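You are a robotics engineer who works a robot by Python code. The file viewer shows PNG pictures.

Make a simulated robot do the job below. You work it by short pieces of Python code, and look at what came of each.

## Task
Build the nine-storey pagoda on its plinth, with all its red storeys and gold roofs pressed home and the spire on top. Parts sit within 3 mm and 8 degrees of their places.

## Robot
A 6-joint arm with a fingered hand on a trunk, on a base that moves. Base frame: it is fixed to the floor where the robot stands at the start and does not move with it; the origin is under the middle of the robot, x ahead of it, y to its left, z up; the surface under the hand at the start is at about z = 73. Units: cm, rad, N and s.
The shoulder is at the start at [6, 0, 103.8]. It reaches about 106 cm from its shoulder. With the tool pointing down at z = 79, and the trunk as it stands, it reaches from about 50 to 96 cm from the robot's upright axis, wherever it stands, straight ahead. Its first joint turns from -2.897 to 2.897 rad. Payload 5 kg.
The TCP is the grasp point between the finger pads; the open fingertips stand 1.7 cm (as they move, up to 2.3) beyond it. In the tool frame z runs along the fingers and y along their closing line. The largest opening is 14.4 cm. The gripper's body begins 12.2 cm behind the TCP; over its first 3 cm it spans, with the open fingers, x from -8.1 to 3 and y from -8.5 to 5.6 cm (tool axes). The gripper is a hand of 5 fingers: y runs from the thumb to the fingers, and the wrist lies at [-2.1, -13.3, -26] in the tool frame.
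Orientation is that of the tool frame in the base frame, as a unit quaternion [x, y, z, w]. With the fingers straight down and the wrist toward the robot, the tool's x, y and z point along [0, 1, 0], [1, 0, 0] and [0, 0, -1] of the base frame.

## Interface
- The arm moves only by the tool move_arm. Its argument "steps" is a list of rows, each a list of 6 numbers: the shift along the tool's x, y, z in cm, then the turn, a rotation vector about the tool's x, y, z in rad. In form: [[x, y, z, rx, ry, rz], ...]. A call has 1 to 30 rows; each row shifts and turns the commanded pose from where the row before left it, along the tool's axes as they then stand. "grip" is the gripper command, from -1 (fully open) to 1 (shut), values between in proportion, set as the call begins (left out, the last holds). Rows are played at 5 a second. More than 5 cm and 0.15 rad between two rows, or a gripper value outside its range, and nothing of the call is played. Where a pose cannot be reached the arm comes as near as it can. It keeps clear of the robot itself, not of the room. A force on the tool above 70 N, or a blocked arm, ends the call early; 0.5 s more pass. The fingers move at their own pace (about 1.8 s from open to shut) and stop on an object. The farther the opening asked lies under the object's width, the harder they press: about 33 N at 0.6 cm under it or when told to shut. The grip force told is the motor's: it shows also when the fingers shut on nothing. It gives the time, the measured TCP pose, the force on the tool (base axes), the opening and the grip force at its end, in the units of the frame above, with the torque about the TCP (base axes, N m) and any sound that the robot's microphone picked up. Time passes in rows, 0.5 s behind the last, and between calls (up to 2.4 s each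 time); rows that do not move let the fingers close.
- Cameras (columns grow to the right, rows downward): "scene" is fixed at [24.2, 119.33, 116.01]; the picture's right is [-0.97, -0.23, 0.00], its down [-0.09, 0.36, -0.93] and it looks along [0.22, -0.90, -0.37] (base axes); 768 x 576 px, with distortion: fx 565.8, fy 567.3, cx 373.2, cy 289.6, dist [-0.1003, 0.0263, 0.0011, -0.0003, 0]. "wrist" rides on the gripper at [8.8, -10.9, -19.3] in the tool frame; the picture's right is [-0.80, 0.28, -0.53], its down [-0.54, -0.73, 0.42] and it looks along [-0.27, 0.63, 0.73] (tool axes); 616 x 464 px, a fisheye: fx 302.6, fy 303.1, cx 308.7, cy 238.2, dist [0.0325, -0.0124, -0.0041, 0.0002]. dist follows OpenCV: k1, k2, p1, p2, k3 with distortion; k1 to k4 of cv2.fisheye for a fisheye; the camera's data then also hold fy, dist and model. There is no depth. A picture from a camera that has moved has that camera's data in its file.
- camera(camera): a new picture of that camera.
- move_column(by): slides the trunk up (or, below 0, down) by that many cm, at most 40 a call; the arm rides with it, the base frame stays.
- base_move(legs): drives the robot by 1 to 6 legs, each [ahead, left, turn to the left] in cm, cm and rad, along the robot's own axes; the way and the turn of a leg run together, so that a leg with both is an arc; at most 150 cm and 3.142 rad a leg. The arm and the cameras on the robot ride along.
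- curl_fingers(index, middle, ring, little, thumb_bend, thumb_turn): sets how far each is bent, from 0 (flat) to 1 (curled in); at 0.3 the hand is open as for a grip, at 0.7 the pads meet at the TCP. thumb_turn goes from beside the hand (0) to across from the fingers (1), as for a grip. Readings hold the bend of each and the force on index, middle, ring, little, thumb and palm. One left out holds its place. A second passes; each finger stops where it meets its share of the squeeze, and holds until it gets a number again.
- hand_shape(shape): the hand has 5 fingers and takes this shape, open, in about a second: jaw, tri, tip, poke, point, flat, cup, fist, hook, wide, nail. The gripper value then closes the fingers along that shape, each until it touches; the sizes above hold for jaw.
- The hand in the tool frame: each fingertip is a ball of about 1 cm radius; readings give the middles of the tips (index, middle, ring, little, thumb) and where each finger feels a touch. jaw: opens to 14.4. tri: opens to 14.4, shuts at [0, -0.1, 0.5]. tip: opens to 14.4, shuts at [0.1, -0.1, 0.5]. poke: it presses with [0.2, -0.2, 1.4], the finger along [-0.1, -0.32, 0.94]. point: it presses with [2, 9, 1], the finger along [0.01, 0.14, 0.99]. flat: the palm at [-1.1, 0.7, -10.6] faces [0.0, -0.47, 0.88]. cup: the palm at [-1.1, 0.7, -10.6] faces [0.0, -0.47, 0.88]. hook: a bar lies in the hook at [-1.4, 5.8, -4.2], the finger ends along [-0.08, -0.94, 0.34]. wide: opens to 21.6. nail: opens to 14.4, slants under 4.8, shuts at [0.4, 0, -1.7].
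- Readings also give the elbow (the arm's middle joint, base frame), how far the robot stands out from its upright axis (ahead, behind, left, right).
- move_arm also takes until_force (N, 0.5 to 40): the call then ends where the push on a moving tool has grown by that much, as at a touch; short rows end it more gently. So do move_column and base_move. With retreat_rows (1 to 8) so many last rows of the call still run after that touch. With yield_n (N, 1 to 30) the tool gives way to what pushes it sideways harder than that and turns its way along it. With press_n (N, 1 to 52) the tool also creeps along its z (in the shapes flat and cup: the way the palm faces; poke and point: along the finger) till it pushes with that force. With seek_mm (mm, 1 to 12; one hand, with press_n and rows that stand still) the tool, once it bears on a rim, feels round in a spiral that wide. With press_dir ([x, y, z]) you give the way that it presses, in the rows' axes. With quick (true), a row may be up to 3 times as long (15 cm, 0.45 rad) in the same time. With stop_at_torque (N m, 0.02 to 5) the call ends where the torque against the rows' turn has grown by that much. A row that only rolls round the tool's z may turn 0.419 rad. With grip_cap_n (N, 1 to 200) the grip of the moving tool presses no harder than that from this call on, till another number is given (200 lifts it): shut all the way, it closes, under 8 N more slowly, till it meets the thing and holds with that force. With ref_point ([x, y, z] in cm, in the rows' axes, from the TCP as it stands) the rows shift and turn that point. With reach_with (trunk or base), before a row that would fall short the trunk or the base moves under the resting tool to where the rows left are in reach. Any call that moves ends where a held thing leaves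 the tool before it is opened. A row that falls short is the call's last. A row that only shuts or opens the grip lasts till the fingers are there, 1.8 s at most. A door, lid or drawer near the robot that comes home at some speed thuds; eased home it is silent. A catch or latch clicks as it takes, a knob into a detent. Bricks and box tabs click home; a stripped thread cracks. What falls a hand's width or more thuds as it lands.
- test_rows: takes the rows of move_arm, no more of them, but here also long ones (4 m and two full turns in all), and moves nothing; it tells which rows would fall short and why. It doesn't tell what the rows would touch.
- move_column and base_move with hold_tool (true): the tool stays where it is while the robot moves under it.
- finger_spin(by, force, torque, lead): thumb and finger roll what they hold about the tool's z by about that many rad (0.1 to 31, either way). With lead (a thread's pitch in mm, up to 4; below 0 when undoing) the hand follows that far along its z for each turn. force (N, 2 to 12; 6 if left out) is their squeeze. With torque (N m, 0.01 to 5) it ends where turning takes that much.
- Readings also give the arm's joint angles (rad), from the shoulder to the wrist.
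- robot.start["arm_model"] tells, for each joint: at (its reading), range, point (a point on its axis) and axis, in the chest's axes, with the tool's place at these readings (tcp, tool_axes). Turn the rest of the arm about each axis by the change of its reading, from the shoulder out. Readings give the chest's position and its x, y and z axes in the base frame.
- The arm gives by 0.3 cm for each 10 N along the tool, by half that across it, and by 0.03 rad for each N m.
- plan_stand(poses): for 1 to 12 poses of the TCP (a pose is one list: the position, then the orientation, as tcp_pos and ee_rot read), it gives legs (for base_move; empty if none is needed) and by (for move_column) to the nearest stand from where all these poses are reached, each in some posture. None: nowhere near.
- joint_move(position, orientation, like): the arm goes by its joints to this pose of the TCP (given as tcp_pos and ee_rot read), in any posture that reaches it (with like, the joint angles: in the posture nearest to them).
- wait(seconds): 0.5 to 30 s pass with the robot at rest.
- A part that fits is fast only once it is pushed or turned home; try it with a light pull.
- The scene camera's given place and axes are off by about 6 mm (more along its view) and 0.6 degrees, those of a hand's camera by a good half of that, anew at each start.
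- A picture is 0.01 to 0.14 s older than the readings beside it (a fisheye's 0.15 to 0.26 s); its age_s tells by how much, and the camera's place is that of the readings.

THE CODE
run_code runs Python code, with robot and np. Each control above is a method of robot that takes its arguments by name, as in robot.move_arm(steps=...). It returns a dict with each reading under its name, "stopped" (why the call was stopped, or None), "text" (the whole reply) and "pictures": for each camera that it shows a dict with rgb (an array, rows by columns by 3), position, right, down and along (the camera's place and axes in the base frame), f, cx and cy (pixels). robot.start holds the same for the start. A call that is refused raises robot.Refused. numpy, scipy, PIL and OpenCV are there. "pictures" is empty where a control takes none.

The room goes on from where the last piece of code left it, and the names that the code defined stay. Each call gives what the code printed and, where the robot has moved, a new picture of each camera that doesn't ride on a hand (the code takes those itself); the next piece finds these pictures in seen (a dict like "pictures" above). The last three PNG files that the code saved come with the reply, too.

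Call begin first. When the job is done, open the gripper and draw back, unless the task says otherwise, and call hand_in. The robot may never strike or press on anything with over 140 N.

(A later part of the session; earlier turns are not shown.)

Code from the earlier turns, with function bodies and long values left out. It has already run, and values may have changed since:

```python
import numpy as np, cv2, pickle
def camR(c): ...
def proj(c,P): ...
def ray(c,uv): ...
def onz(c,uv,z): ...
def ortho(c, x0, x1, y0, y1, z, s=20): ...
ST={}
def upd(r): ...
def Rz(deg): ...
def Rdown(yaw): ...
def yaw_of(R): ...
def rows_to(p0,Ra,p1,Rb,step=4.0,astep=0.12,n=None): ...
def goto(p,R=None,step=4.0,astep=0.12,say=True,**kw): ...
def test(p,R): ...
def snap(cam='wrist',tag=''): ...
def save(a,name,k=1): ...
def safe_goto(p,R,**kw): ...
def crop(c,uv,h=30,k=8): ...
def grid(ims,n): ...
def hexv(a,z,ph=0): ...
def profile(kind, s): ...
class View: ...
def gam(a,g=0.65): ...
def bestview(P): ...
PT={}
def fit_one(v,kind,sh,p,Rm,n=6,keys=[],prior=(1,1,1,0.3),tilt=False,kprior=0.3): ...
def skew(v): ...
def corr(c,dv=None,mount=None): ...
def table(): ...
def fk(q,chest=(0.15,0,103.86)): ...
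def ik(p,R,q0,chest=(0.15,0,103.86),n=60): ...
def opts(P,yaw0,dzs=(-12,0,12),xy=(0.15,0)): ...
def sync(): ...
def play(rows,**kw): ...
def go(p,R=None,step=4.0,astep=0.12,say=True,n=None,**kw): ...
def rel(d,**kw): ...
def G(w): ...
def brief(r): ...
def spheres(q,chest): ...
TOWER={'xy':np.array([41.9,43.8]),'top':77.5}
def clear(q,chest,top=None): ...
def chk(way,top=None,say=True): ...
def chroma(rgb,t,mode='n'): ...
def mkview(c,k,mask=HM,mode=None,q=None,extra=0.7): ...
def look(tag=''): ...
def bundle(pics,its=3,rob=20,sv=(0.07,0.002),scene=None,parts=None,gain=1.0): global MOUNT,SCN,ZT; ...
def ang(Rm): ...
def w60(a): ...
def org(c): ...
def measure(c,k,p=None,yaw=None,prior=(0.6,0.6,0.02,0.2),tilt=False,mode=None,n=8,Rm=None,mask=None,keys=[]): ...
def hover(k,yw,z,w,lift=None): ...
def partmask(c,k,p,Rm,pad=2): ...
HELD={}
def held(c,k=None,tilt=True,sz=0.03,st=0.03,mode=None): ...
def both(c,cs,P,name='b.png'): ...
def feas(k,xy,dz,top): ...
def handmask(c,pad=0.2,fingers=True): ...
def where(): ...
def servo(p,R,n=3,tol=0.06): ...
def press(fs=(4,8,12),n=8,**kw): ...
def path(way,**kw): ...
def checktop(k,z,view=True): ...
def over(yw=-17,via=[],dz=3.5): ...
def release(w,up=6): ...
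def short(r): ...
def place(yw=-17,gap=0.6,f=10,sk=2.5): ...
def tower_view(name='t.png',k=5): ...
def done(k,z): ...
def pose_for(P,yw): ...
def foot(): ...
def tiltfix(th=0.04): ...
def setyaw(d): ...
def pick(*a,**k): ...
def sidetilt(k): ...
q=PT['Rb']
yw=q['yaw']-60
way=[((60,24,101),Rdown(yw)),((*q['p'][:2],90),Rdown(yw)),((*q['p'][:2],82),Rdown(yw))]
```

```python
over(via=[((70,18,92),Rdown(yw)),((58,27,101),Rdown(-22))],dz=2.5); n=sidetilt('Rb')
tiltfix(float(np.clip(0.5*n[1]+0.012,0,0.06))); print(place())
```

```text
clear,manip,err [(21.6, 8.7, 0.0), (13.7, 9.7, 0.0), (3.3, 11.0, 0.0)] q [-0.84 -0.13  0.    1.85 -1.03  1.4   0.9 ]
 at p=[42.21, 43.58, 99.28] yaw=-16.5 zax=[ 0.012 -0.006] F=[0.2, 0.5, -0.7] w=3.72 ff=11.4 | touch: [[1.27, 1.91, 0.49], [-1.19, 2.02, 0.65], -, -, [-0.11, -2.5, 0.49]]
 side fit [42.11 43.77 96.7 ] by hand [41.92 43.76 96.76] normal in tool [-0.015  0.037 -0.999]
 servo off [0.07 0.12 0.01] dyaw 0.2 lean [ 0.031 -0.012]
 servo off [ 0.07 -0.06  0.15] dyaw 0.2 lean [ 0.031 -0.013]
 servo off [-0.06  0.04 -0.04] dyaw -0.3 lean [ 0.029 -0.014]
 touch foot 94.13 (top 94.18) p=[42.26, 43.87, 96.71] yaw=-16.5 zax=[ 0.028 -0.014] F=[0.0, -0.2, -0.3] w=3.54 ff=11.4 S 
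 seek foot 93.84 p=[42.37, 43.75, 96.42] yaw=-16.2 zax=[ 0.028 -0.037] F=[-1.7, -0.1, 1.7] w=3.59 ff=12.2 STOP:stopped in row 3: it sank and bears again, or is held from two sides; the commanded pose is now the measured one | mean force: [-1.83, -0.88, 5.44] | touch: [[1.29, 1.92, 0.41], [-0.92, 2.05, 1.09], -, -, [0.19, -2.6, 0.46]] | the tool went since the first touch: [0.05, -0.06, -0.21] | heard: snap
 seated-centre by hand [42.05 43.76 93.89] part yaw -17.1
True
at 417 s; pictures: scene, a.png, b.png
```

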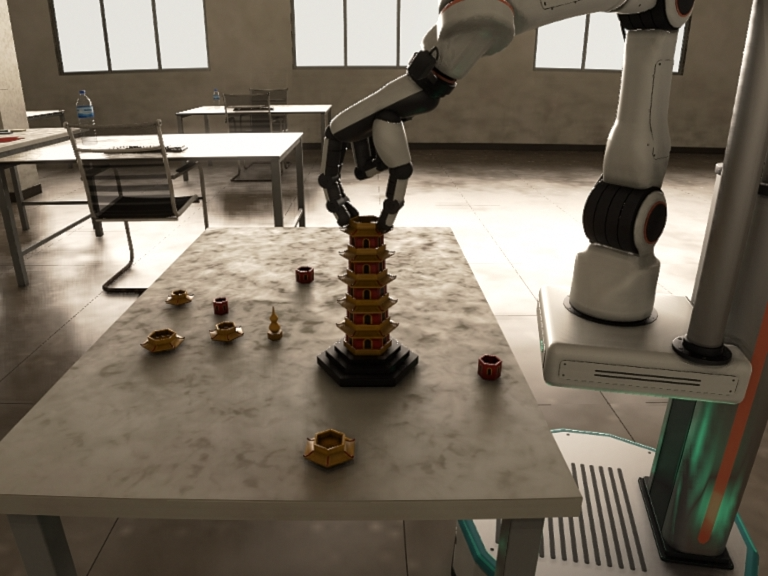

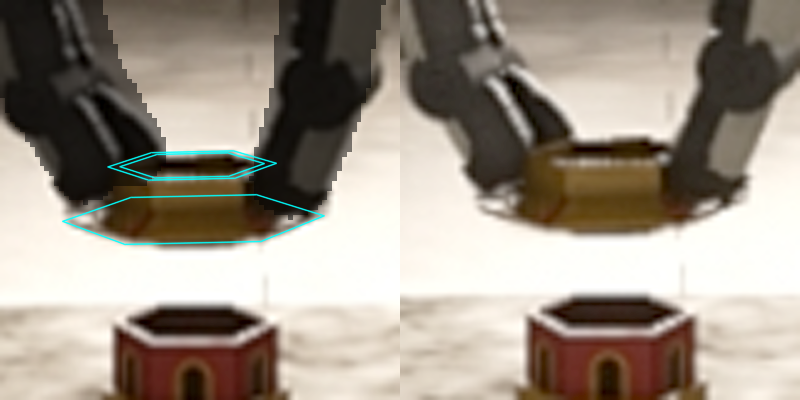

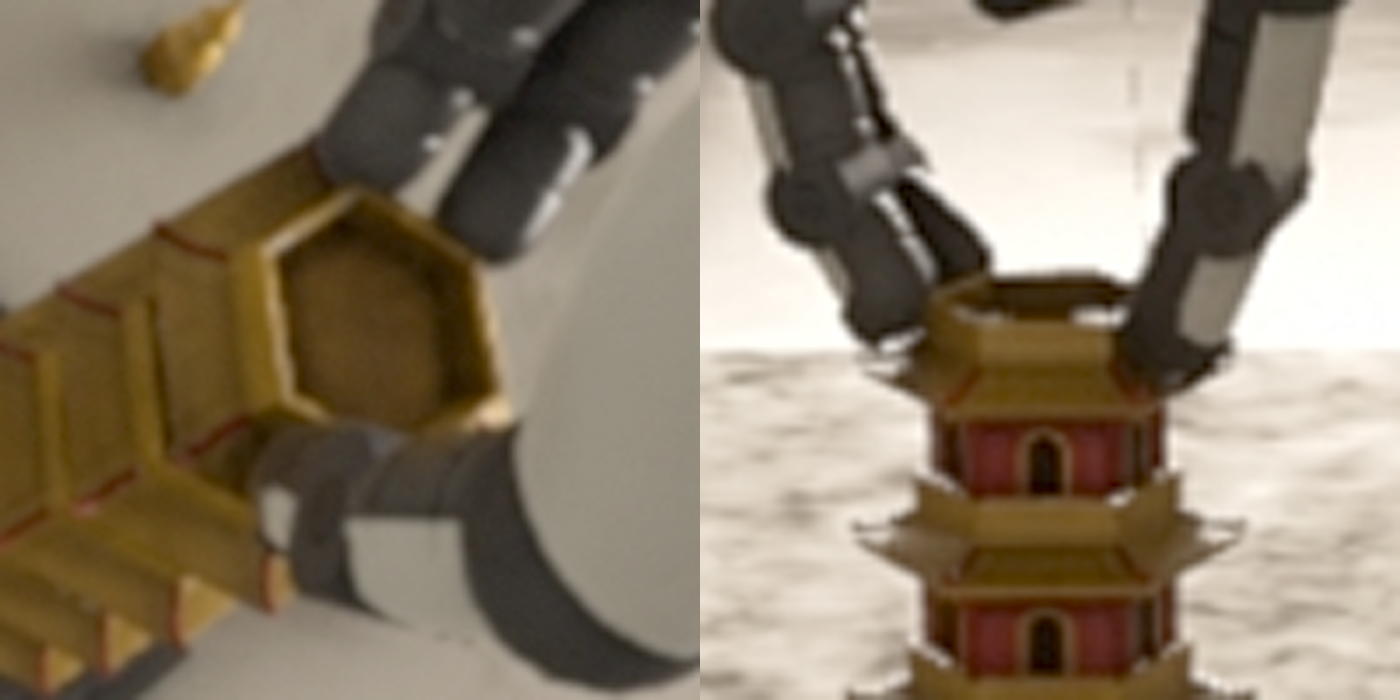

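```python
done('Rb',93.7)
q=PT['Sc']
for yw in (5.4,65.4):
    chk([((46,27,103),Rdown(yw)),((44.1,28,86),Rdown(yw)),((*q['p'][:2],82),Rdown(yw)),((*q['p'][:2],75.3),Rdown(yw))])
for dz in (-12,-18,-24):
    ch=np.array(ST['r']['chest position'])*[1,1,0]+[0,0,103.86+dz]
    qq,e,m=ik([*q['p'][:2],75.4],Rdown(5.4),[-.3,0,0,2.2,-.5,.5,.5],ch); print(dz,qq.round(2),round(e,2),round(m,1),clear(qq,ch))
    for z in (100,114):
        qq,e,m=ik([42,43.9,z],Rdown(-17),ST['r']['joint angles'],ch); print('   tower',z,qq.round(2),round(e,2),round(m,1))
```

```text
open p=[42.41, 43.75, 96.37] yaw=-16.3 zax=[ 0.028 -0.037] F=[0.5, 0.7, 0.5] w=5.97 ff=0.0 | mean force: [-0.26, 0.4, 0.55]
 wrist top [41.8  43.83 93.73] 42.6 rms 6.3
clear,manip,err [(5.3, 9.0, 0.0), (8.4, 5.5, 0.0), (5.8, 4.7, 0.0), (3.3, 2.8, 0.01)] q [-0.37 -0.12  0.    2.48 -0.87  0.26  0.95]
clear,manip,err [(5.3, 9.2, 0.0), (4.6, 11.7, 0.0), (2.5, 10.7, 0.0), (2.5, 9.4, 0.0)] q [-0.04  0.07  0.    2.27  0.73  0.84 -2.03]
-12 [-0.37 -0.13  0.    2.48 -0.86  0.27  0.93] 0.0 2.9 3.3041734880058327
   tower 100 [-0.84 -0.14  0.    1.84 -1.04  1.43  0.89] 0.0 12.0
   tower 114 [-0.84 -0.08  0.    1.44 -1.15  1.81  0.53] 0.0 9.7
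-18 [-0.37 -0.25  0.    2.41 -0.56  0.45  0.53] 0.0 4.6 3.3029092797005086
   tower 100 [-0.84 -0.13  0.    1.68 -1.07  1.59  0.74] 0.0 11.3
   tower 114 [-0.84 -0.01  0.    1.2  -1.24  2.    0.35] 0.0 8.0
-24 [-0.37 -0.33  0.    2.32 -0.48  0.63  0.34] 0.0 6.1 3.302965449597373
   tower 100 [-0.84 -0.1   0.    1.5  -1.12  1.75  0.59] 0.0 10.2
   tower 114 [-0.84  0.11  0.    0.89 -1.4   2.25  0.1 ] 0.0 5.4
at 422 s; pictures: scene, t.png
```

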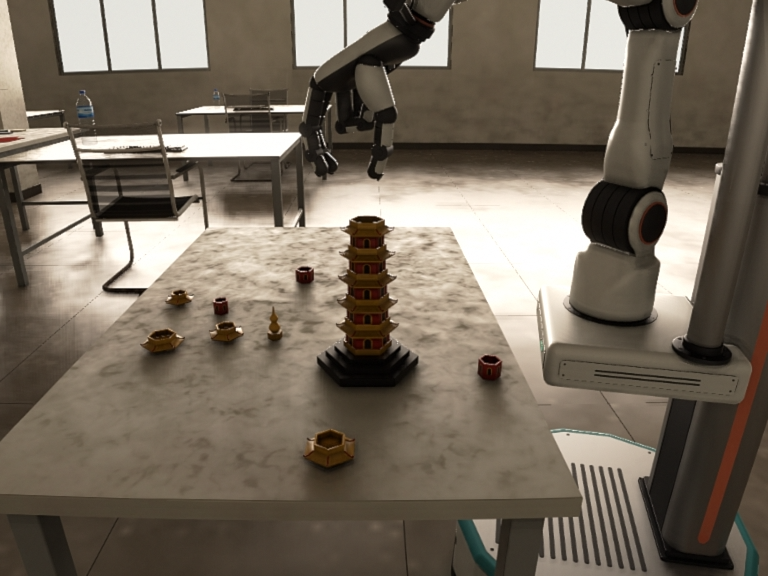

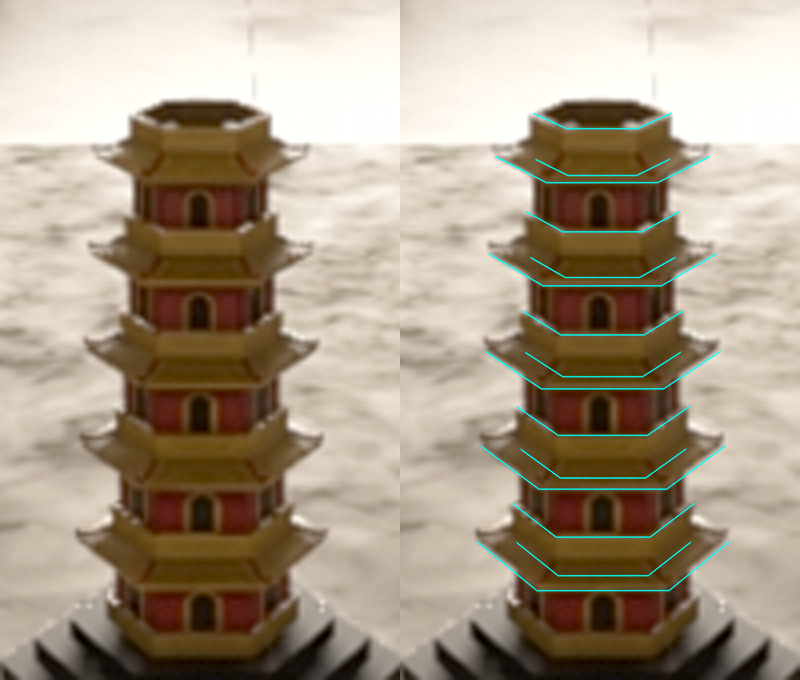

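```python
yw=5.4
path([((46,27,103),Rdown(yw))])
r=upd(robot.move_column(by=-6)); print(brief(r),r['chest position']); sync()
path([((44.1,28,86),Rdown(yw)),((*q['p'][:2],81),Rdown(yw))],step=2.5)
pick('Sc',yw,75.4,lift=4)
```

```text
clear,manip,err [(5.3, 9.0, 0.0)] q [-0.25 -0.37  0.    1.97 -0.41  1.06 -0.08]
 at p=[46.13, 26.98, 103.15] yaw=5.8 zax=[0.005 0.006] F=[-0.3, 0.0, 0.4] w=5.97 ff=0.1
p=[46.06, 27.0, 97.31] yaw=5.5 zax=[0.006 0.003] F=[0.1, -0.6, -0.6] w=5.97 ff=0.0 [-4.09, 15.63, 86.18]
clear,manip,err [(8.4, 6.8, 0.0), (5.5, 5.9, 0.0)] q [-0.37 -0.32  0.    2.33 -0.49  0.61  0.36]
 at p=[44.35, 30.24, 80.97] yaw=5.6 zax=[-0.002 -0.014] F=[0.2, -0.2, 0.8] w=5.97 ff=0.0
p=[44.31, 30.41, 78.22] yaw=5.6 zax=[-0.001 -0.013] F=[-0.5, 0.3, 0.0] w=6.01 ff=0.0 err [ 0.2   0.09 -0.08]
Sc fit [44.06 30.25 72.93] yaw 6.6 rms 6.9 vis 0.90 stored [44.11 30.32 72.95] tool org [44.32 30.27 78.28] off [-0.26 -0.02] dyaw 1.0
 low off [ 0.15  0.08 -0.27] dyaw 1.6 rms 7.1
 low off [-0.05  0.03 -0.1 ] dyaw 1.2 rms 7.1
 grip p=[44.13, 30.28, 75.34] yaw=5.6 zax=[-0.001 -0.013] F=[0.3, -0.5, 1.5] w=3.05 ff=14.3 | mean force: [0.07, 0.02, 0.5] | touch: [[1.11, 1.59, 0.66], [-1.12, 1.65, 0.57], -, -, [-0.06, -2.19, 0.43]] [1.15, 2.31, 0.59] [-1.17, 2.38, 0.56] [-0.01, -2.93, 0.38]
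held t [-0.07 -0.11  2.44] rot(tool xyz deg) [-0.1 -0.  -5.8] world [43.97 30.1  72.99] yaw 11.3 rms 7.8
p=[44.21, 30.31, 80.57] yaw=5.5 zax=[ 0.001 -0.011] F=[0.2, -0.1, 0.0] w=3.05 ff=14.6 | touch: [[1.12, 1.6, 0.57], [-1.16, 1.67, 0.53], -, -, [-0.03, -2.13, 0.41]] err [ 0.27 -0.09 -0.01]
held t [-0.15 -0.11  2.45] rot(tool xyz deg) [-0.1 -0.  -6.7] world [44.18 30.24 78.28] yaw 12.4 rms 7.6
 use t [-0.12 -0.22  2.43] yc -0.23 yaw off -3.1
 yaw off used -5.3
at 438 s; pictures: scene, a.png
```

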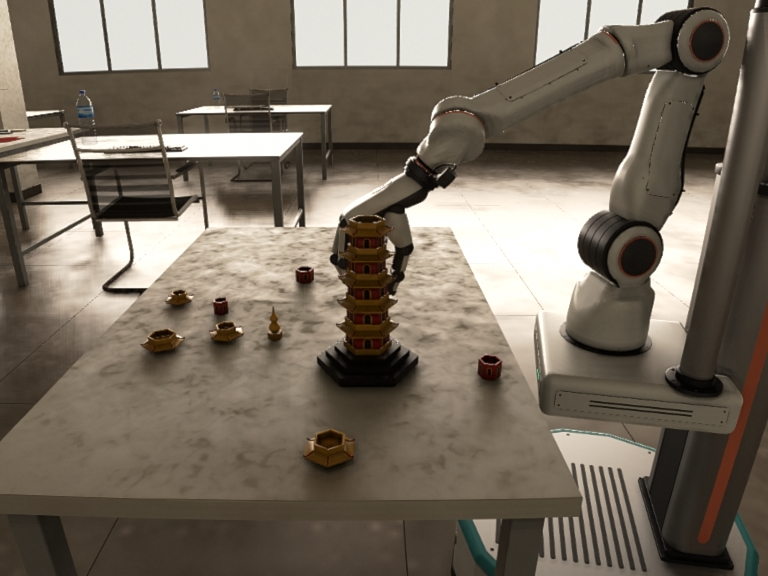

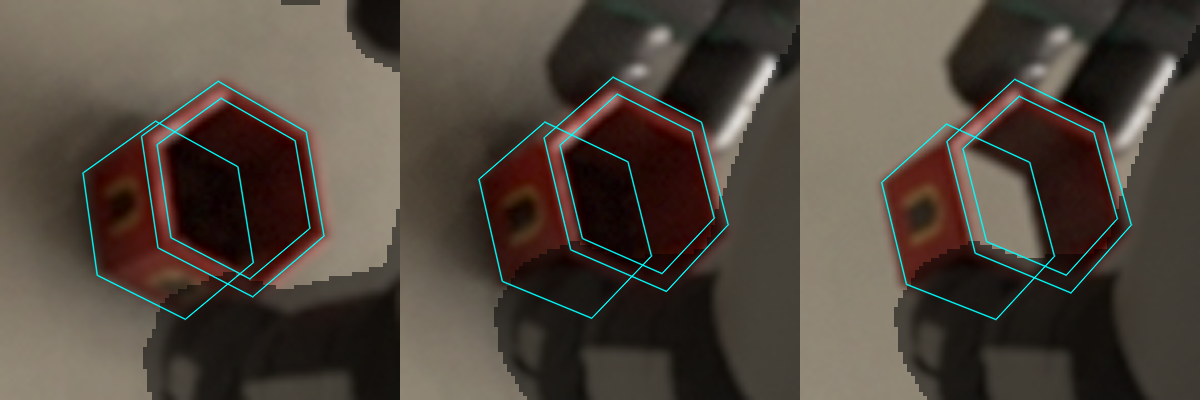

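```python
setyaw(-4.0)
path([((45,27,86),Rdown(yw)),((46,27,97),Rdown(yw))],step=2.5)
r=upd(robot.move_column(by=6)); print(short(r)); sync()
c=look(); m=held(c,tilt=False)
over(); print(place())
```

```text
clear,manip,err [(6.8, 6.1, 0.0), (9.9, 7.2, 0.0)] q [-0.25 -0.37  0.    1.98 -0.4   1.05 -0.08]
 at p=[46.34, 27.06, 96.91] yaw=5.6 zax=[-0.002 -0.011] F=[0.0, -0.7, -0.3] w=3.05 ff=15.1 | touch: [[1.06, 1.57, 0.57], [-1.1, 1.74, 0.43], -, -, [0.05, -2.23, 0.37]]
p=[46.25, 26.92, 102.98] yaw=5.6 zax=[-0.002 -0.011] F=[0.0, -0.7, 0.3] w=2.87 ff=15.4 | touch: [[1.07, 1.56, 0.62], [-1.04, 1.7, 0.52], -, -, [-0.02, -2.14, 0.46]]
held t [-0.17 -0.2   2.42] rot(tool xyz deg) [-0.  -0.  -4.3] world [ 46.03  26.82 100.58] yaw 9.9 rms 7.5
clear,manip,err [(4.2, 9.4, 0.0)] q [-0.86 -0.11  0.    1.76 -1.08  1.54  0.89]
 at p=[42.21, 44.14, 102.06] yaw=-21.0 zax=[-0.002  0.006] F=[-1.1, 0.6, 0.7] w=2.87 ff=15.1 | touch: [[1.09, 1.6, 0.6], [-1.16, 1.67, 0.5], -, -, [-0.04, -2.27, 0.45]]
 servo off [ 0.05  0.   -0.27] dyaw 0.1 lean [-0.002  0.005]
 touch foot 95.51 (top 95.85) p=[42.28, 44.07, 97.94] yaw=-21.0 zax=[-0.002  0.006] F=[-0.8, -0.3, -0.7] w=2.86 ff=15.0  
 seek foot 94.91 p=[42.27, 44.09, 97.34] yaw=-20.9 zax=[-0.     0.007] F=[-2.0, -0.3, 2.6] w=2.92 ff=14.9 STOP:stopped in row 3: it sank and bears again, or is held from two sides; the commanded pose is now the measured one | mean force: [-0.4, -0.37, 5.03] | touch: [[1.12, 1.61, 0.63], [-1.12, 1.7, 0.53], -, -, [0.01, -2.16, 0.46]] | the tool went since the first touch: [0.05, -0.03, -0.01] | heard: snap
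 seated-centre by hand [42.04 43.99 94.99] part yaw -16.9
True
at 452 s; pictures: scene, b.png
```

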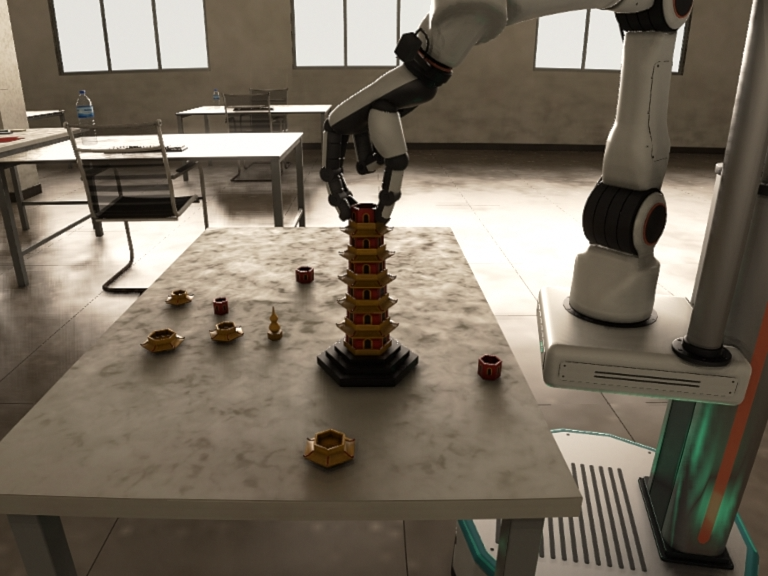

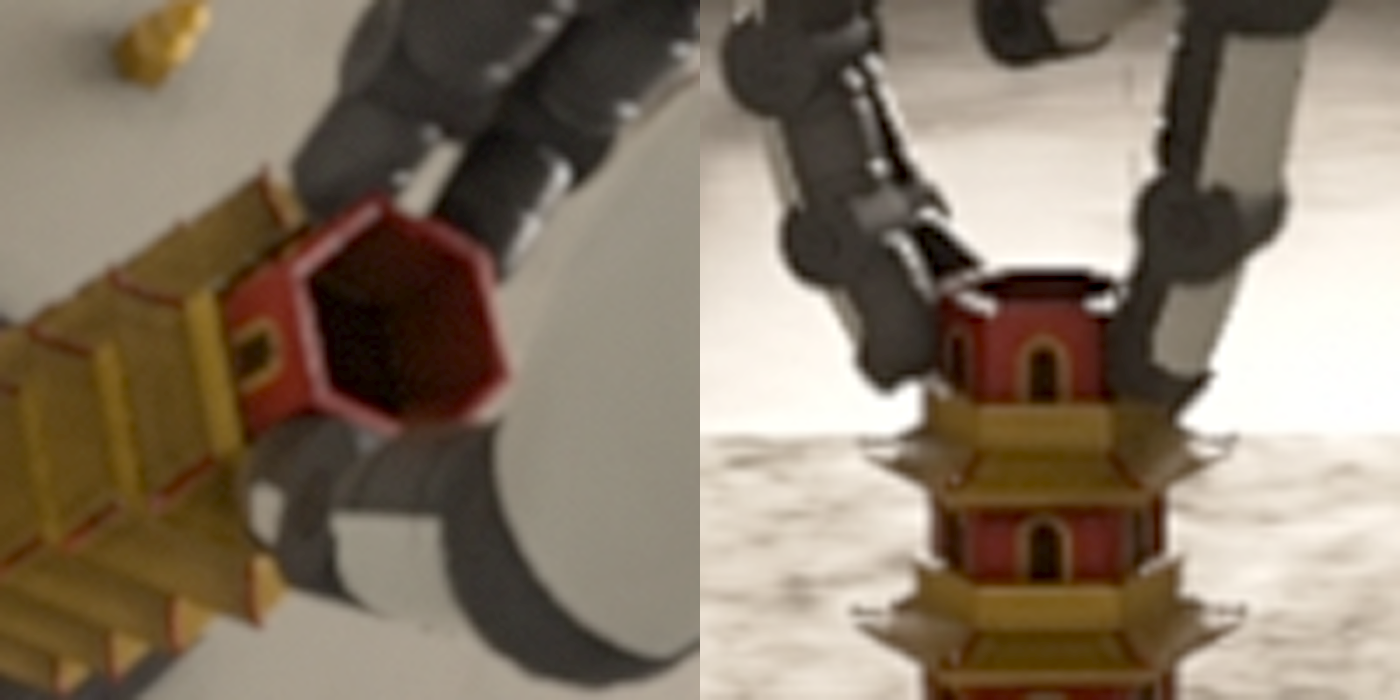

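```python
done('Sc',94.93)
q=PT['Re']
for yw in (4.7,64.7):
    chk([((62,40,104),Rdown(yw)),((*q['p'][:2],88),Rdown(yw)),((*q['p'][:2],75.3),Rdown(yw))])
def best(k,top,xys=((-4.1,15.7),(-2,8),(0,0),(2,-8)),dzs=(-12,0,10)):
    for xy in xys:
        print(k,xy,' | '.join('dz%d: '%dz+feas(k,xy,dz,top) for dz in dzs))
for k,top in (('Re',97.8),('Sa',99.5),('Ri',101.3),('Sf',103),('Rf',104.8),('Sd',106.5),('Rc',108.2),('spire',110)): best(k,top,xys=((-4.1,15.7),(0,0)),dzs=(-12,0))
```

```text
unload [-0.7, 0.3, 0.2]
 open p=[42.32, 44.1, 97.37] yaw=-21.0 zax=[-0.     0.007] F=[0.7, 0.3, -0.8] w=5.5 ff=0.0 | mean force: [-0.42, -0.2, 0.01]
 wrist top [41.98 43.83 94.95] 42.8 rms 8.1
clear,manip,err [(5.4, 9.4, 0.0), (11.0, 7.1, 0.0), (5.4, 7.3, 0.0)] q [-0.41  0.79  0.    1.19 -0.54  0.67  0.41]
clear,manip,err [(5.4, 8.2, 0.0), (11.7, 2.8, 0.0), (9.8, 3.7, 0.0)] q [-0.24  1.01  0.    0.81  0.29  1.15 -1.45]
Re (-4.1, 15.7) dz-12: 4(c5 m7) 64(c10 m4) | dz0: -55(c2 m1) 4(c7 m5) 64(c13 m6)
Re (0, 0) dz-12: 4(c6 m5) 64(c13 m2) | dz0: 4(c8 m6) 64(c13 m5)
Sa (-4.1, 15.7) dz-12: -63(c14 m10) -3(c16 m3) 56(c29 m10) | dz0: -63(c14 m9) 56(c29 m9)
Sa (0, 0) dz-12: -63(c14 m11) -3(c16 m4) 56(c29 m9) | dz0: -63(c14 m10) -3(c16 m2) 56(c29 m7)
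Ri (-4.1, 15.7) dz-12: 11(c10 m8) 71(c-2 m6) 131(c-1 m9) | dz0: 11(c10 m6) 71(c-1 m4) 131(c-1 m9)
Ri (0, 0) dz-12: 11(c9 m8) 71(c-2 m7) 131(c-4 m3) | dz0: 11(c9 m8) 71(c-2 m4) 131(c-1 m5)
Sf (-4.1, 15.7) dz-12: -30(c7 m14) 149(c-3 m13) | dz0: -30(c7 m11) 149(c-3 m13)
Sf (0, 0) dz-12: -30(c7 m12) 29(c5 m7) 89(c6 m5) 149(c-3 m13) | dz0: -30(c7 m12) 29(c5 m5) 89(c6 m4) 149(c-3 m12)
Rf (-4.1, 15.7) dz-12: -26(c-4 m9) 33(c2 m6) 93(c11 m7) | dz0: -26(c-2 m8) 33(c2 m3) 93(c13 m8)
Rf (0, 0) dz-12: -26(c-2 m8) 33(c2 m6) 93(c15 m7) | dz0: -26(c-2 m8) 33(c2 m3) 93(c15 m8)
Sd (-4.1, 15.7) dz-12: -35(c3 m9) 24(c10 m6) 84(c16 m5) | dz0: -35(c4 m8) 24(c10 m4) 84(c17 m6)
Sd (0, 0) dz-12: -35(c6 m8) 24(c10 m6) 84(c22 m6) | dz0: -35(c6 m8) 24(c10 m3) 84(c23 m7)
Rc (-4.1, 15.7) dz-12: -38(c5 m4) 21(c13 m6) | dz0: -38(c6 m6) 21(c14 m6)
Rc (0, 0) dz-12: -38(c11 m1) 21(c19 m7) | dz0: -38(c11 m4) 21(c20 m6)
spire (-4.1, 15.7) dz-12: -60(c-6 m10) 0(c-4 m5) 60(c2 m8) 120(c7 m8) | dz0: -60(c-6 m10) 0(c-4 m3) 60(c2 m6) 120(c7 m9)
spire (0, 0) dz-12: -60(c-6 m7) 0(c-4 m8) 60(c2 m6) 120(c7 m8) | dz0: -60(c-6 m8) 0(c-4 m6) 60(c2 m4) 120(c7 m9)
at 457 s; pictures: scene, t.png
```

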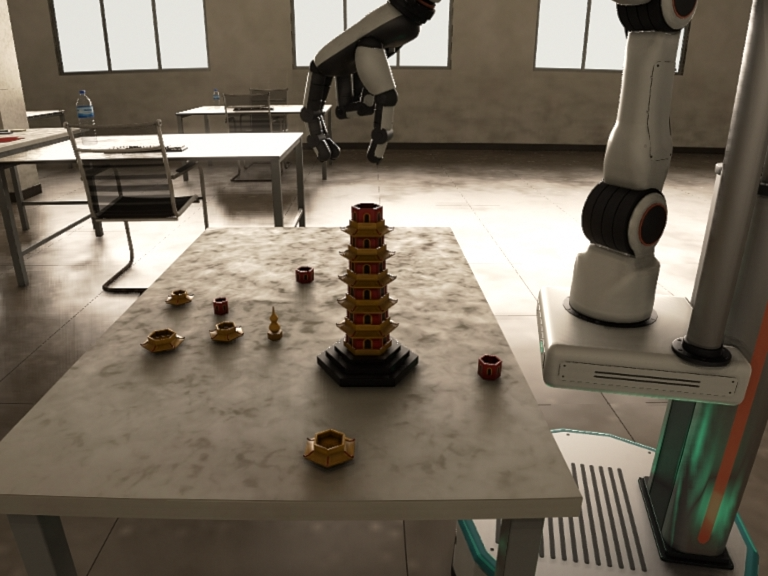

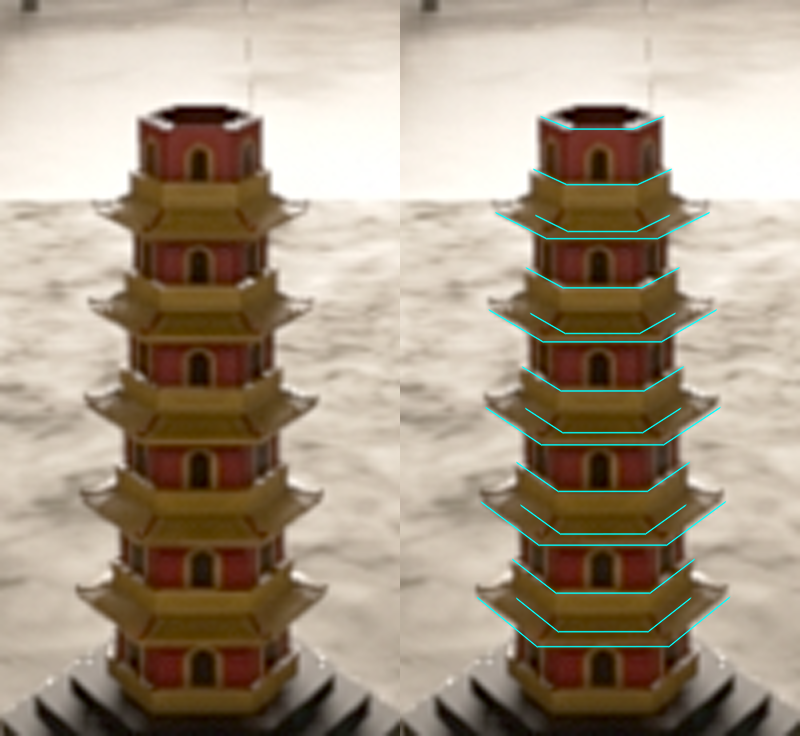

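```python
yw=4.7
path([((62,40,104),Rdown(yw)),((*q['p'][:2],88),Rdown(yw)),((*q['p'][:2],82),Rdown(yw))])
pick('Re',yw,75.5,cap=12,extra=1.4,hz=77.8)
```

```text
clear,manip,err [(5.4, 9.4, 0.0), (11.0, 7.1, 0.0), (9.6, 7.4, 0.0)] q [-0.41  0.73  0.    1.12 -0.52  0.81  0.3 ]
 at p=[76.4, 45.96, 81.89] yaw=4.9 zax=[ 0.004 -0.001] F=[-0.9, -0.2, -0.2] w=5.52 ff=0.0
p=[76.63, 45.94, 77.71] yaw=4.9 zax=[ 0.004 -0.001] F=[-0.4, 0.0, -1.0] w=5.65 ff=0.0 err [ 0.23  0.19 -0.09]
Re fit [76.31 45.85 72.95] yaw 4.0 rms 3.9 vis 0.79 stored [76.4  45.75 72.95] tool org [76.5  45.92 77.7 ] off [-0.19 -0.07] dyaw -0.8
 low off [ 0.07  0.03 -0.38] dyaw -0.2 rms 3.9
 low off [-0.08 -0.02  0.  ] dyaw 0.2 rms 3.9
 grip p=[76.48, 45.85, 75.61] yaw=4.3 zax=[ 0.004 -0.001] F=[-1.3, 0.1, 3.5] w=3.21 ff=12.4 | mean force: [0.21, -0.05, 1.6] | touch: [[1.1, 1.53, 0.48], [-1.07, 1.56, 1.1], -, -, [0.02, -2.6, 0.48]] [1.22, 2.16, 0.6] [-1.24, 2.17, 0.6] [-0.03, -3.38, 0.41]
held t [-0.03 -0.52  2.7 ] rot(tool xyz deg) [ 0.  -0.   0.2] world [75.94 45.72 72.95] yaw 4.1 rms 4.2
p=[76.31, 45.82, 82.6] yaw=4.3 zax=[0.003 0.   ] F=[-0.6, 0.6, 0.5] w=3.28 ff=12.0 | touch: [[0.97, 1.57, 0.58], [-1.06, 1.48, 0.83], -, -, [0.02, -2.5, 0.45]] err [ 0.04  0.11 -0.12]
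held t [-0.15 -0.41  2.69] rot(tool xyz deg) [ 0.  -0.   0.4] world [75.8  45.61 80.11] yaw 3.9 rms 4.4
 use t [-0.11 -0.54  2.68] yc -0.54 yaw off 0.2
 yaw off used 0.3
at 472 s; pictures: scene, a.png
```

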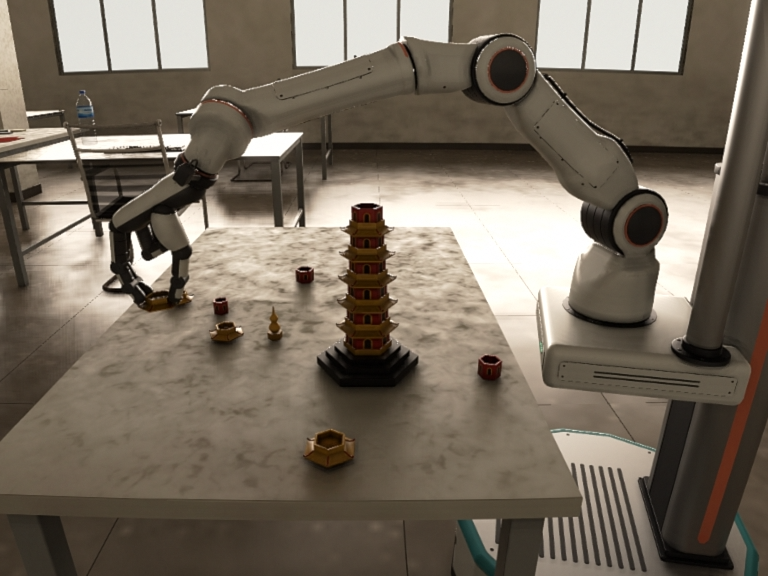

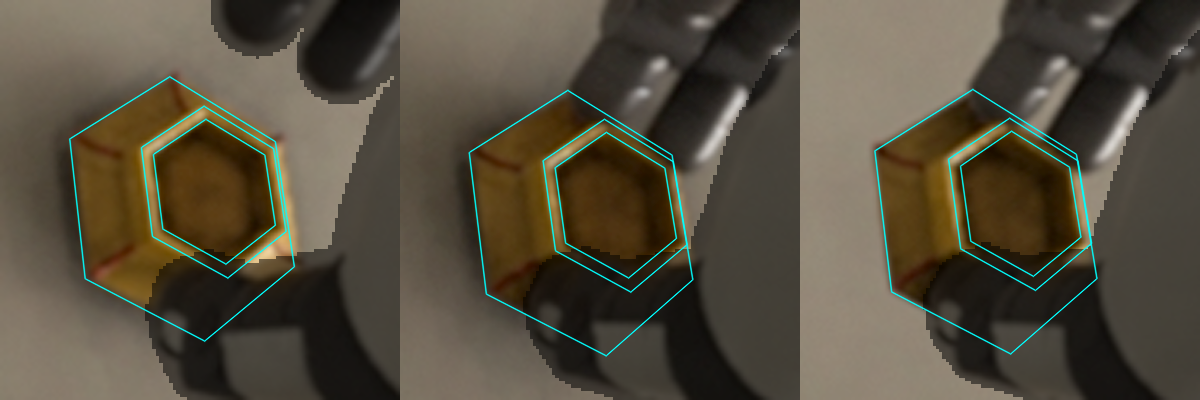

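```python
over(via=[((74,44,90),Rdown(yw)),((62,40,104),Rdown(-5))],dz=2.5); n=sidetilt('Re')
tiltfix(float(np.clip(0.5*n[1]+0.012,0,0.05))); print(place(sk=2))
```

```text
clear,manip,err [(11.3, 7.8, 0.0), (10.5, 8.2, 0.0), (3.4, 9.7, 0.0)] q [-0.84 -0.13  0.    1.76 -1.04  1.5   0.81]
 at p=[42.53, 43.74, 102.54] yaw=-16.4 zax=[ 0.011 -0.002] F=[0.2, 0.2, -0.2] w=3.19 ff=11.5 | touch: [[0.98, 1.46, 0.68], [-1.26, 1.5, 0.75], -, -, [0.02, -2.47, 0.44]]
 side fit [ 41.96  43.81 100.  ] by hand [41.98 43.81 99.95] normal in tool [ 0.017  0.041 -0.999]
 servo off [-0.13  0.15  0.18] dyaw -0.5 lean [ 0.032 -0.013]
 servo off [ 0.05 -0.02  0.1 ] dyaw 0.0 lean [ 0.032 -0.015]
 touch foot 97.36 (top 97.73) p=[42.49, 43.82, 100.06] yaw=-16.8 zax=[ 0.036 -0.018] F=[1.0, -0.5, -0.8] w=3.17 ff=11.5  SNAP
 seated-centre by hand [41.93 43.9  97.37] part yaw -17.0
True
at 484 s; pictures: scene, a.png, b.png
```

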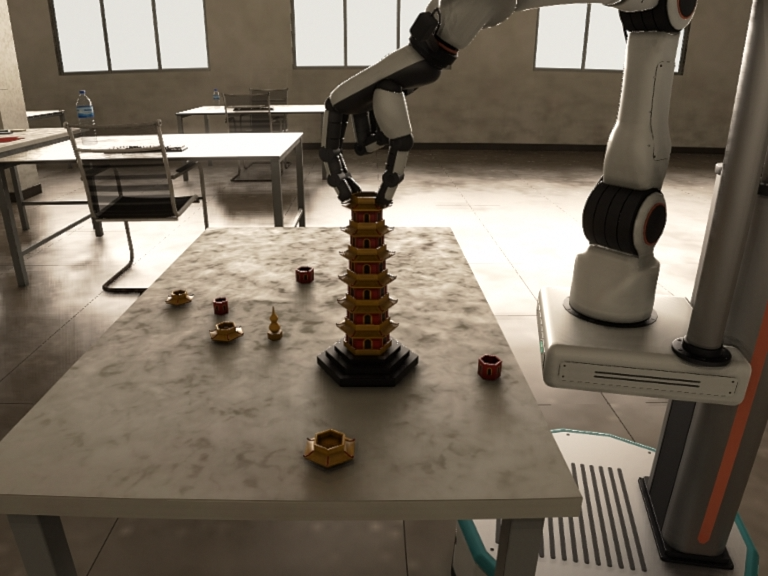

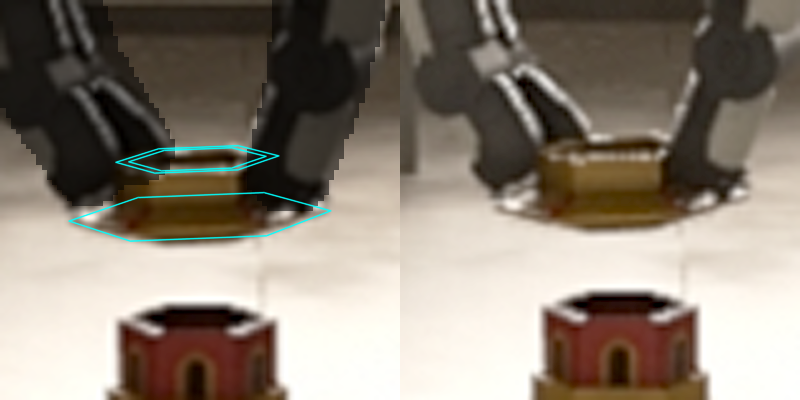

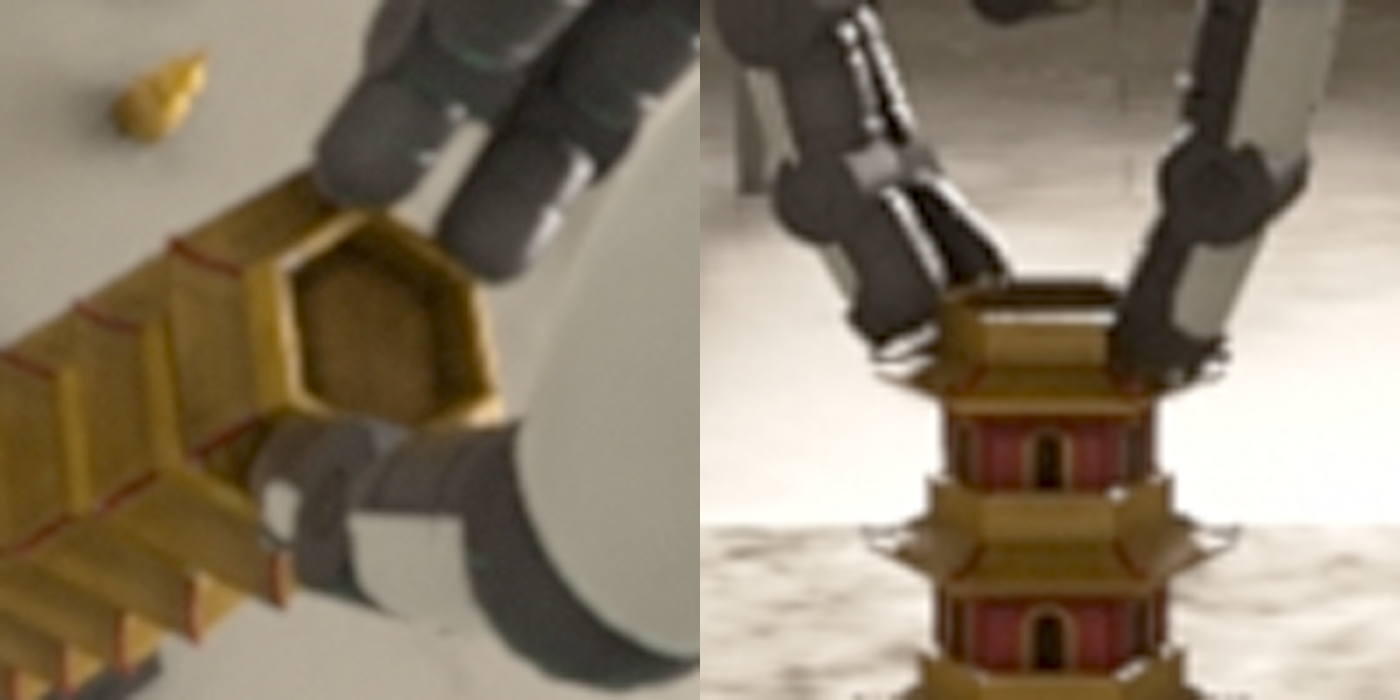

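```python
press((7,),n=6)
done('Re',97.27)
q=PT['Sa']; yw=54.5-120
way=[((56,24,106),Rdown(-40)),((*q['p'][:2],92),Rdown(yw)),((*q['p'][:2],82),Rdown(yw))]
chk(way+[((*q['p'][:2],75.3),Rdown(yw))])
path(way); q['yaw']=54.5
pick('Sa',yw,75.4)
```

```text
press 7 foot 97.34 p=[42.51, 43.82, 100.02] yaw=-16.7 zax=[ 0.043 -0.011] F=[0.7, -0.8, 7.7] w=3.17 ff=11.5 | mean force: [1.1, -0.86, 5.83] | touch: [[1.01, 1.47, 0.64], [-0.86, 1.71, 1.31], -, -, [-0.03, -2.48, 0.51]]
 unload [1.4, 0.4, -0.1]
 open p=[42.29, 43.93, 99.85] yaw=-16.8 zax=[ 0.034 -0.009] F=[-0.3, -0.8, -0.4] w=5.55 ff=0.1 | mean force: [0.1, 0.15, 0.26]
 wrist top [41.76 44.12 97.29] 41.5 rms 5.7
clear,manip,err [(5.2, 10.4, 0.0), (15.1, 10.2, 0.0), (15.7, 10.3, 0.0), (13.5, 10.4, 0.0)] q [-0.14  0.45  0.    1.74 -1.1   1.08  1.48]
clear,manip,err [(5.2, 10.4, 0.0), (15.1, 10.2, 0.0), (15.7, 10.3, 0.0)] q [-0.14  0.36  0.    1.68 -1.07  1.2   1.32]
 at p=[63.26, 11.86, 82.63] yaw=-65.5 zax=[ 0.005 -0.005] F=[0.0, -0.8, 1.1] w=5.55 ff=0.0
p=[63.39, 11.81, 78.95] yaw=-65.5 zax=[ 0.004 -0.007] F=[-0.3, 0.7, 0.0] w=5.55 ff=0.1 err [0.06 0.06 0.65]
Sa fit [63.14 11.86 72.94] yaw 56.7 rms 6.7 vis 0.90 stored [63.33 11.75 72.95] tool org [63.23 11.86 78.95] off [-0.08  0.  ] dyaw 2.3
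 low off [-0.1   0.02 -0.1 ] dyaw 0.7 rms 6.8
 low off [-0.07  0.08  0.07] dyaw 0.2 rms 6.5
 grip p=[63.48, 11.63, 75.3] yaw=-64.6 zax=[ 0.004 -0.009] F=[-0.4, -0.8, 0.8] w=2.35 ff=10.5 | mean force: [-0.05, 0.07, 0.28] | touch: [[0.69, 1.56, 0.58], [-1.06, 1.35, 0.62], -, -, [0.0, -1.88, 0.49]] [1.28, 2.09, 0.56] [-1.15, 2.04, 0.6] [0.13, -2.8, 0.46]
held t [-0.05 -0.18  2.43] rot(tool xyz deg) [-0.  -0.   3.3] world [63.11 11.68 72.98] yaw -67.8 rms 6.8
p=[63.28, 11.76, 82.65] yaw=-64.6 zax=[ 0.004 -0.007] F=[0.1, 0.5, -0.6] w=2.37 ff=10.4 | touch: [[0.59, 1.7, 0.57], [-1.18, 1.36, 0.65], -, -, [-0.02, -1.88, 0.52]] err [ 0.12 -0.01  0.53]
held t [-0.09 -0.17  2.44] rot(tool xyz deg) [-0.  -0.   3.9] world [63.12 11.85 80.08] yaw -68.4 rms 7.0
 use t [-0.08 -0.22  2.41] yc -0.19 yaw off 1.8
 yaw off used 3.1
at 506 s; pictures: scene, t.png, a.png
```

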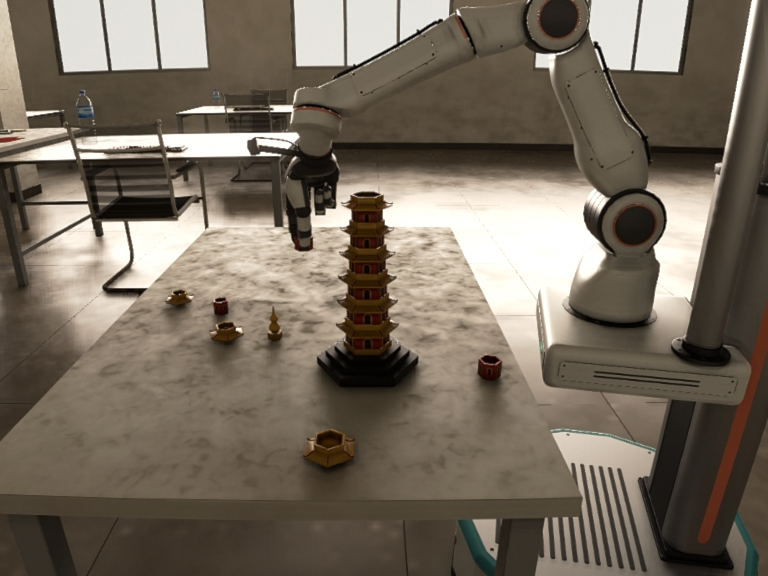

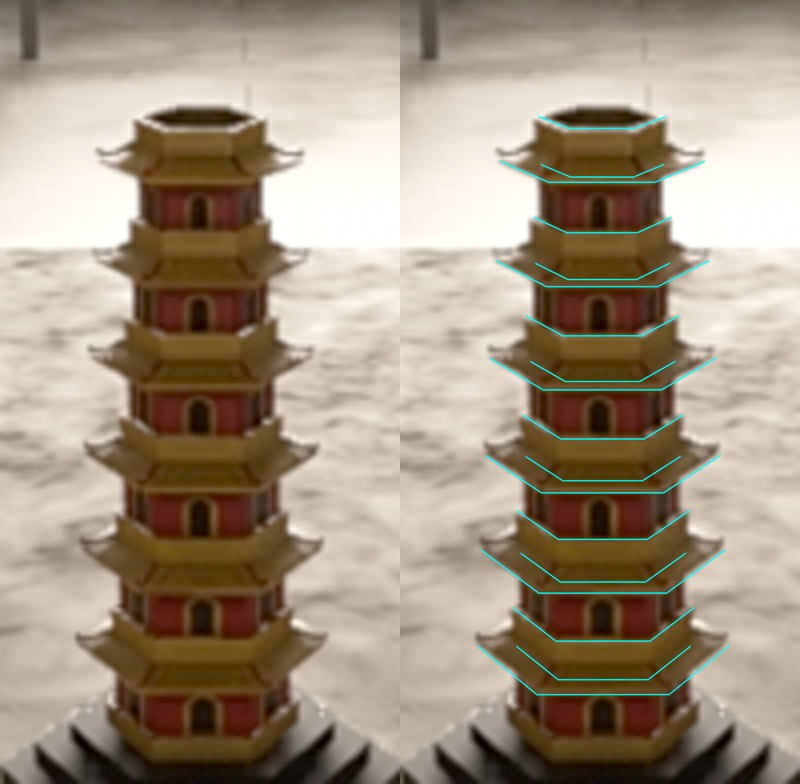

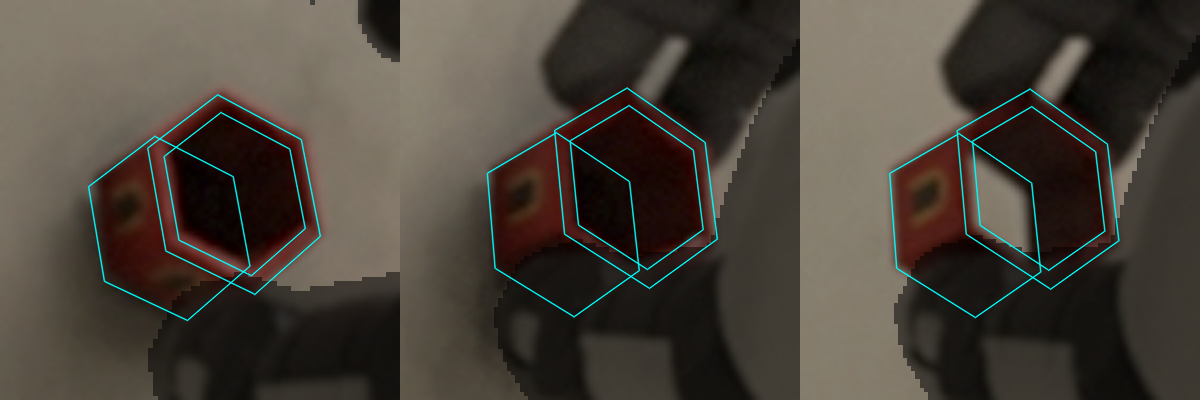

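```python
setyaw(5.0)
path([((62,14,95),Rdown(-60)),((54,28,106),Rdown(-25))])
c=look(); ims=[]
for md in ('n','c','m'): m=held(c,tilt=False,mode=md); ims.append(m['im'])
print(ST['r']['text'].split('touch:')[1].split('\n')[0])
over(dz=2.0)
c=look(); cs=snap('scene'); o,Rt=org(c); o=(o+ST['p'])/2
ms=measure(cs,'Sa',p=o+Rt@HELD['t'],Rm=Rt@HELD['R'],prior=(0.3,0.08,0.3,0.1,0.06,0.06),tilt=True,mode='c',mask=handmask(corr(cs),pad=0))
print(ms['p'].round(2),(o+Rt@HELD['t']).round(2),ms['yaw'],ms['R'][:,2].round(3))
save(np.hstack(ims),'a.png'); both(c,cs,o-[0,0,2.5])
```

```text
clear,manip,err [(16.5, 10.4, 0.0), (10.9, 10.5, 0.0)] q [-0.39 -0.07  0.    1.62 -0.9   1.38  0.54]
 at p=[53.88, 28.24, 105.6] yaw=-25.0 zax=[ 0.008 -0.009] F=[0.2, 0.3, 0.5] w=2.4 ff=14.8 | touch: [[0.72, 1.67, 0.62], [-1.21, 1.44, 0.58], -, -, [-0.05, -1.9, 0.56]]
held t [-0.14 -0.05  2.4 ] rot(tool xyz deg) [ 0.  -0.   5.3] world [ 53.83  28.12 103.21] yaw -30.3 rms 7.3
held t [-0.08 -0.15  2.41] rot(tool xyz deg) [ 0.  -0.   6.9] world [ 53.77  28.21 103.2 ] yaw -31.9 rms 4.7
held t [-0.12 -0.09  2.42] rot(tool xyz deg) [ 0.  -0.   6.3] world [ 53.8   28.15 103.2 ] yaw -31.3 rms 6.3
 [[0.7, 1.56, 0.65], [-1.22, 1.45, 0.59], -, -, [-0.13, -1.92, 0.49]]
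clear,manip,err [(2.6, 11.1, 0.0)] q [-0.83 -0.15  0.    1.76 -1.    1.46  0.73]
 at p=[42.06, 43.99, 102.98] yaw=-12.5 zax=[ 0.007 -0.012] F=[-1.2, -0.7, 0.7] w=2.4 ff=14.6 | touch: [[0.61, 1.55, 0.61], [-1.21, 1.45, 0.58], -, -, [-0.16, -1.93, 0.47]]
[ 41.86  43.91 101.01] [ 41.78  43.94 100.58] -15.739748430233195 [-0.042  0.195  0.98 ]
at 511 s; pictures: scene, a.png, b.png
```

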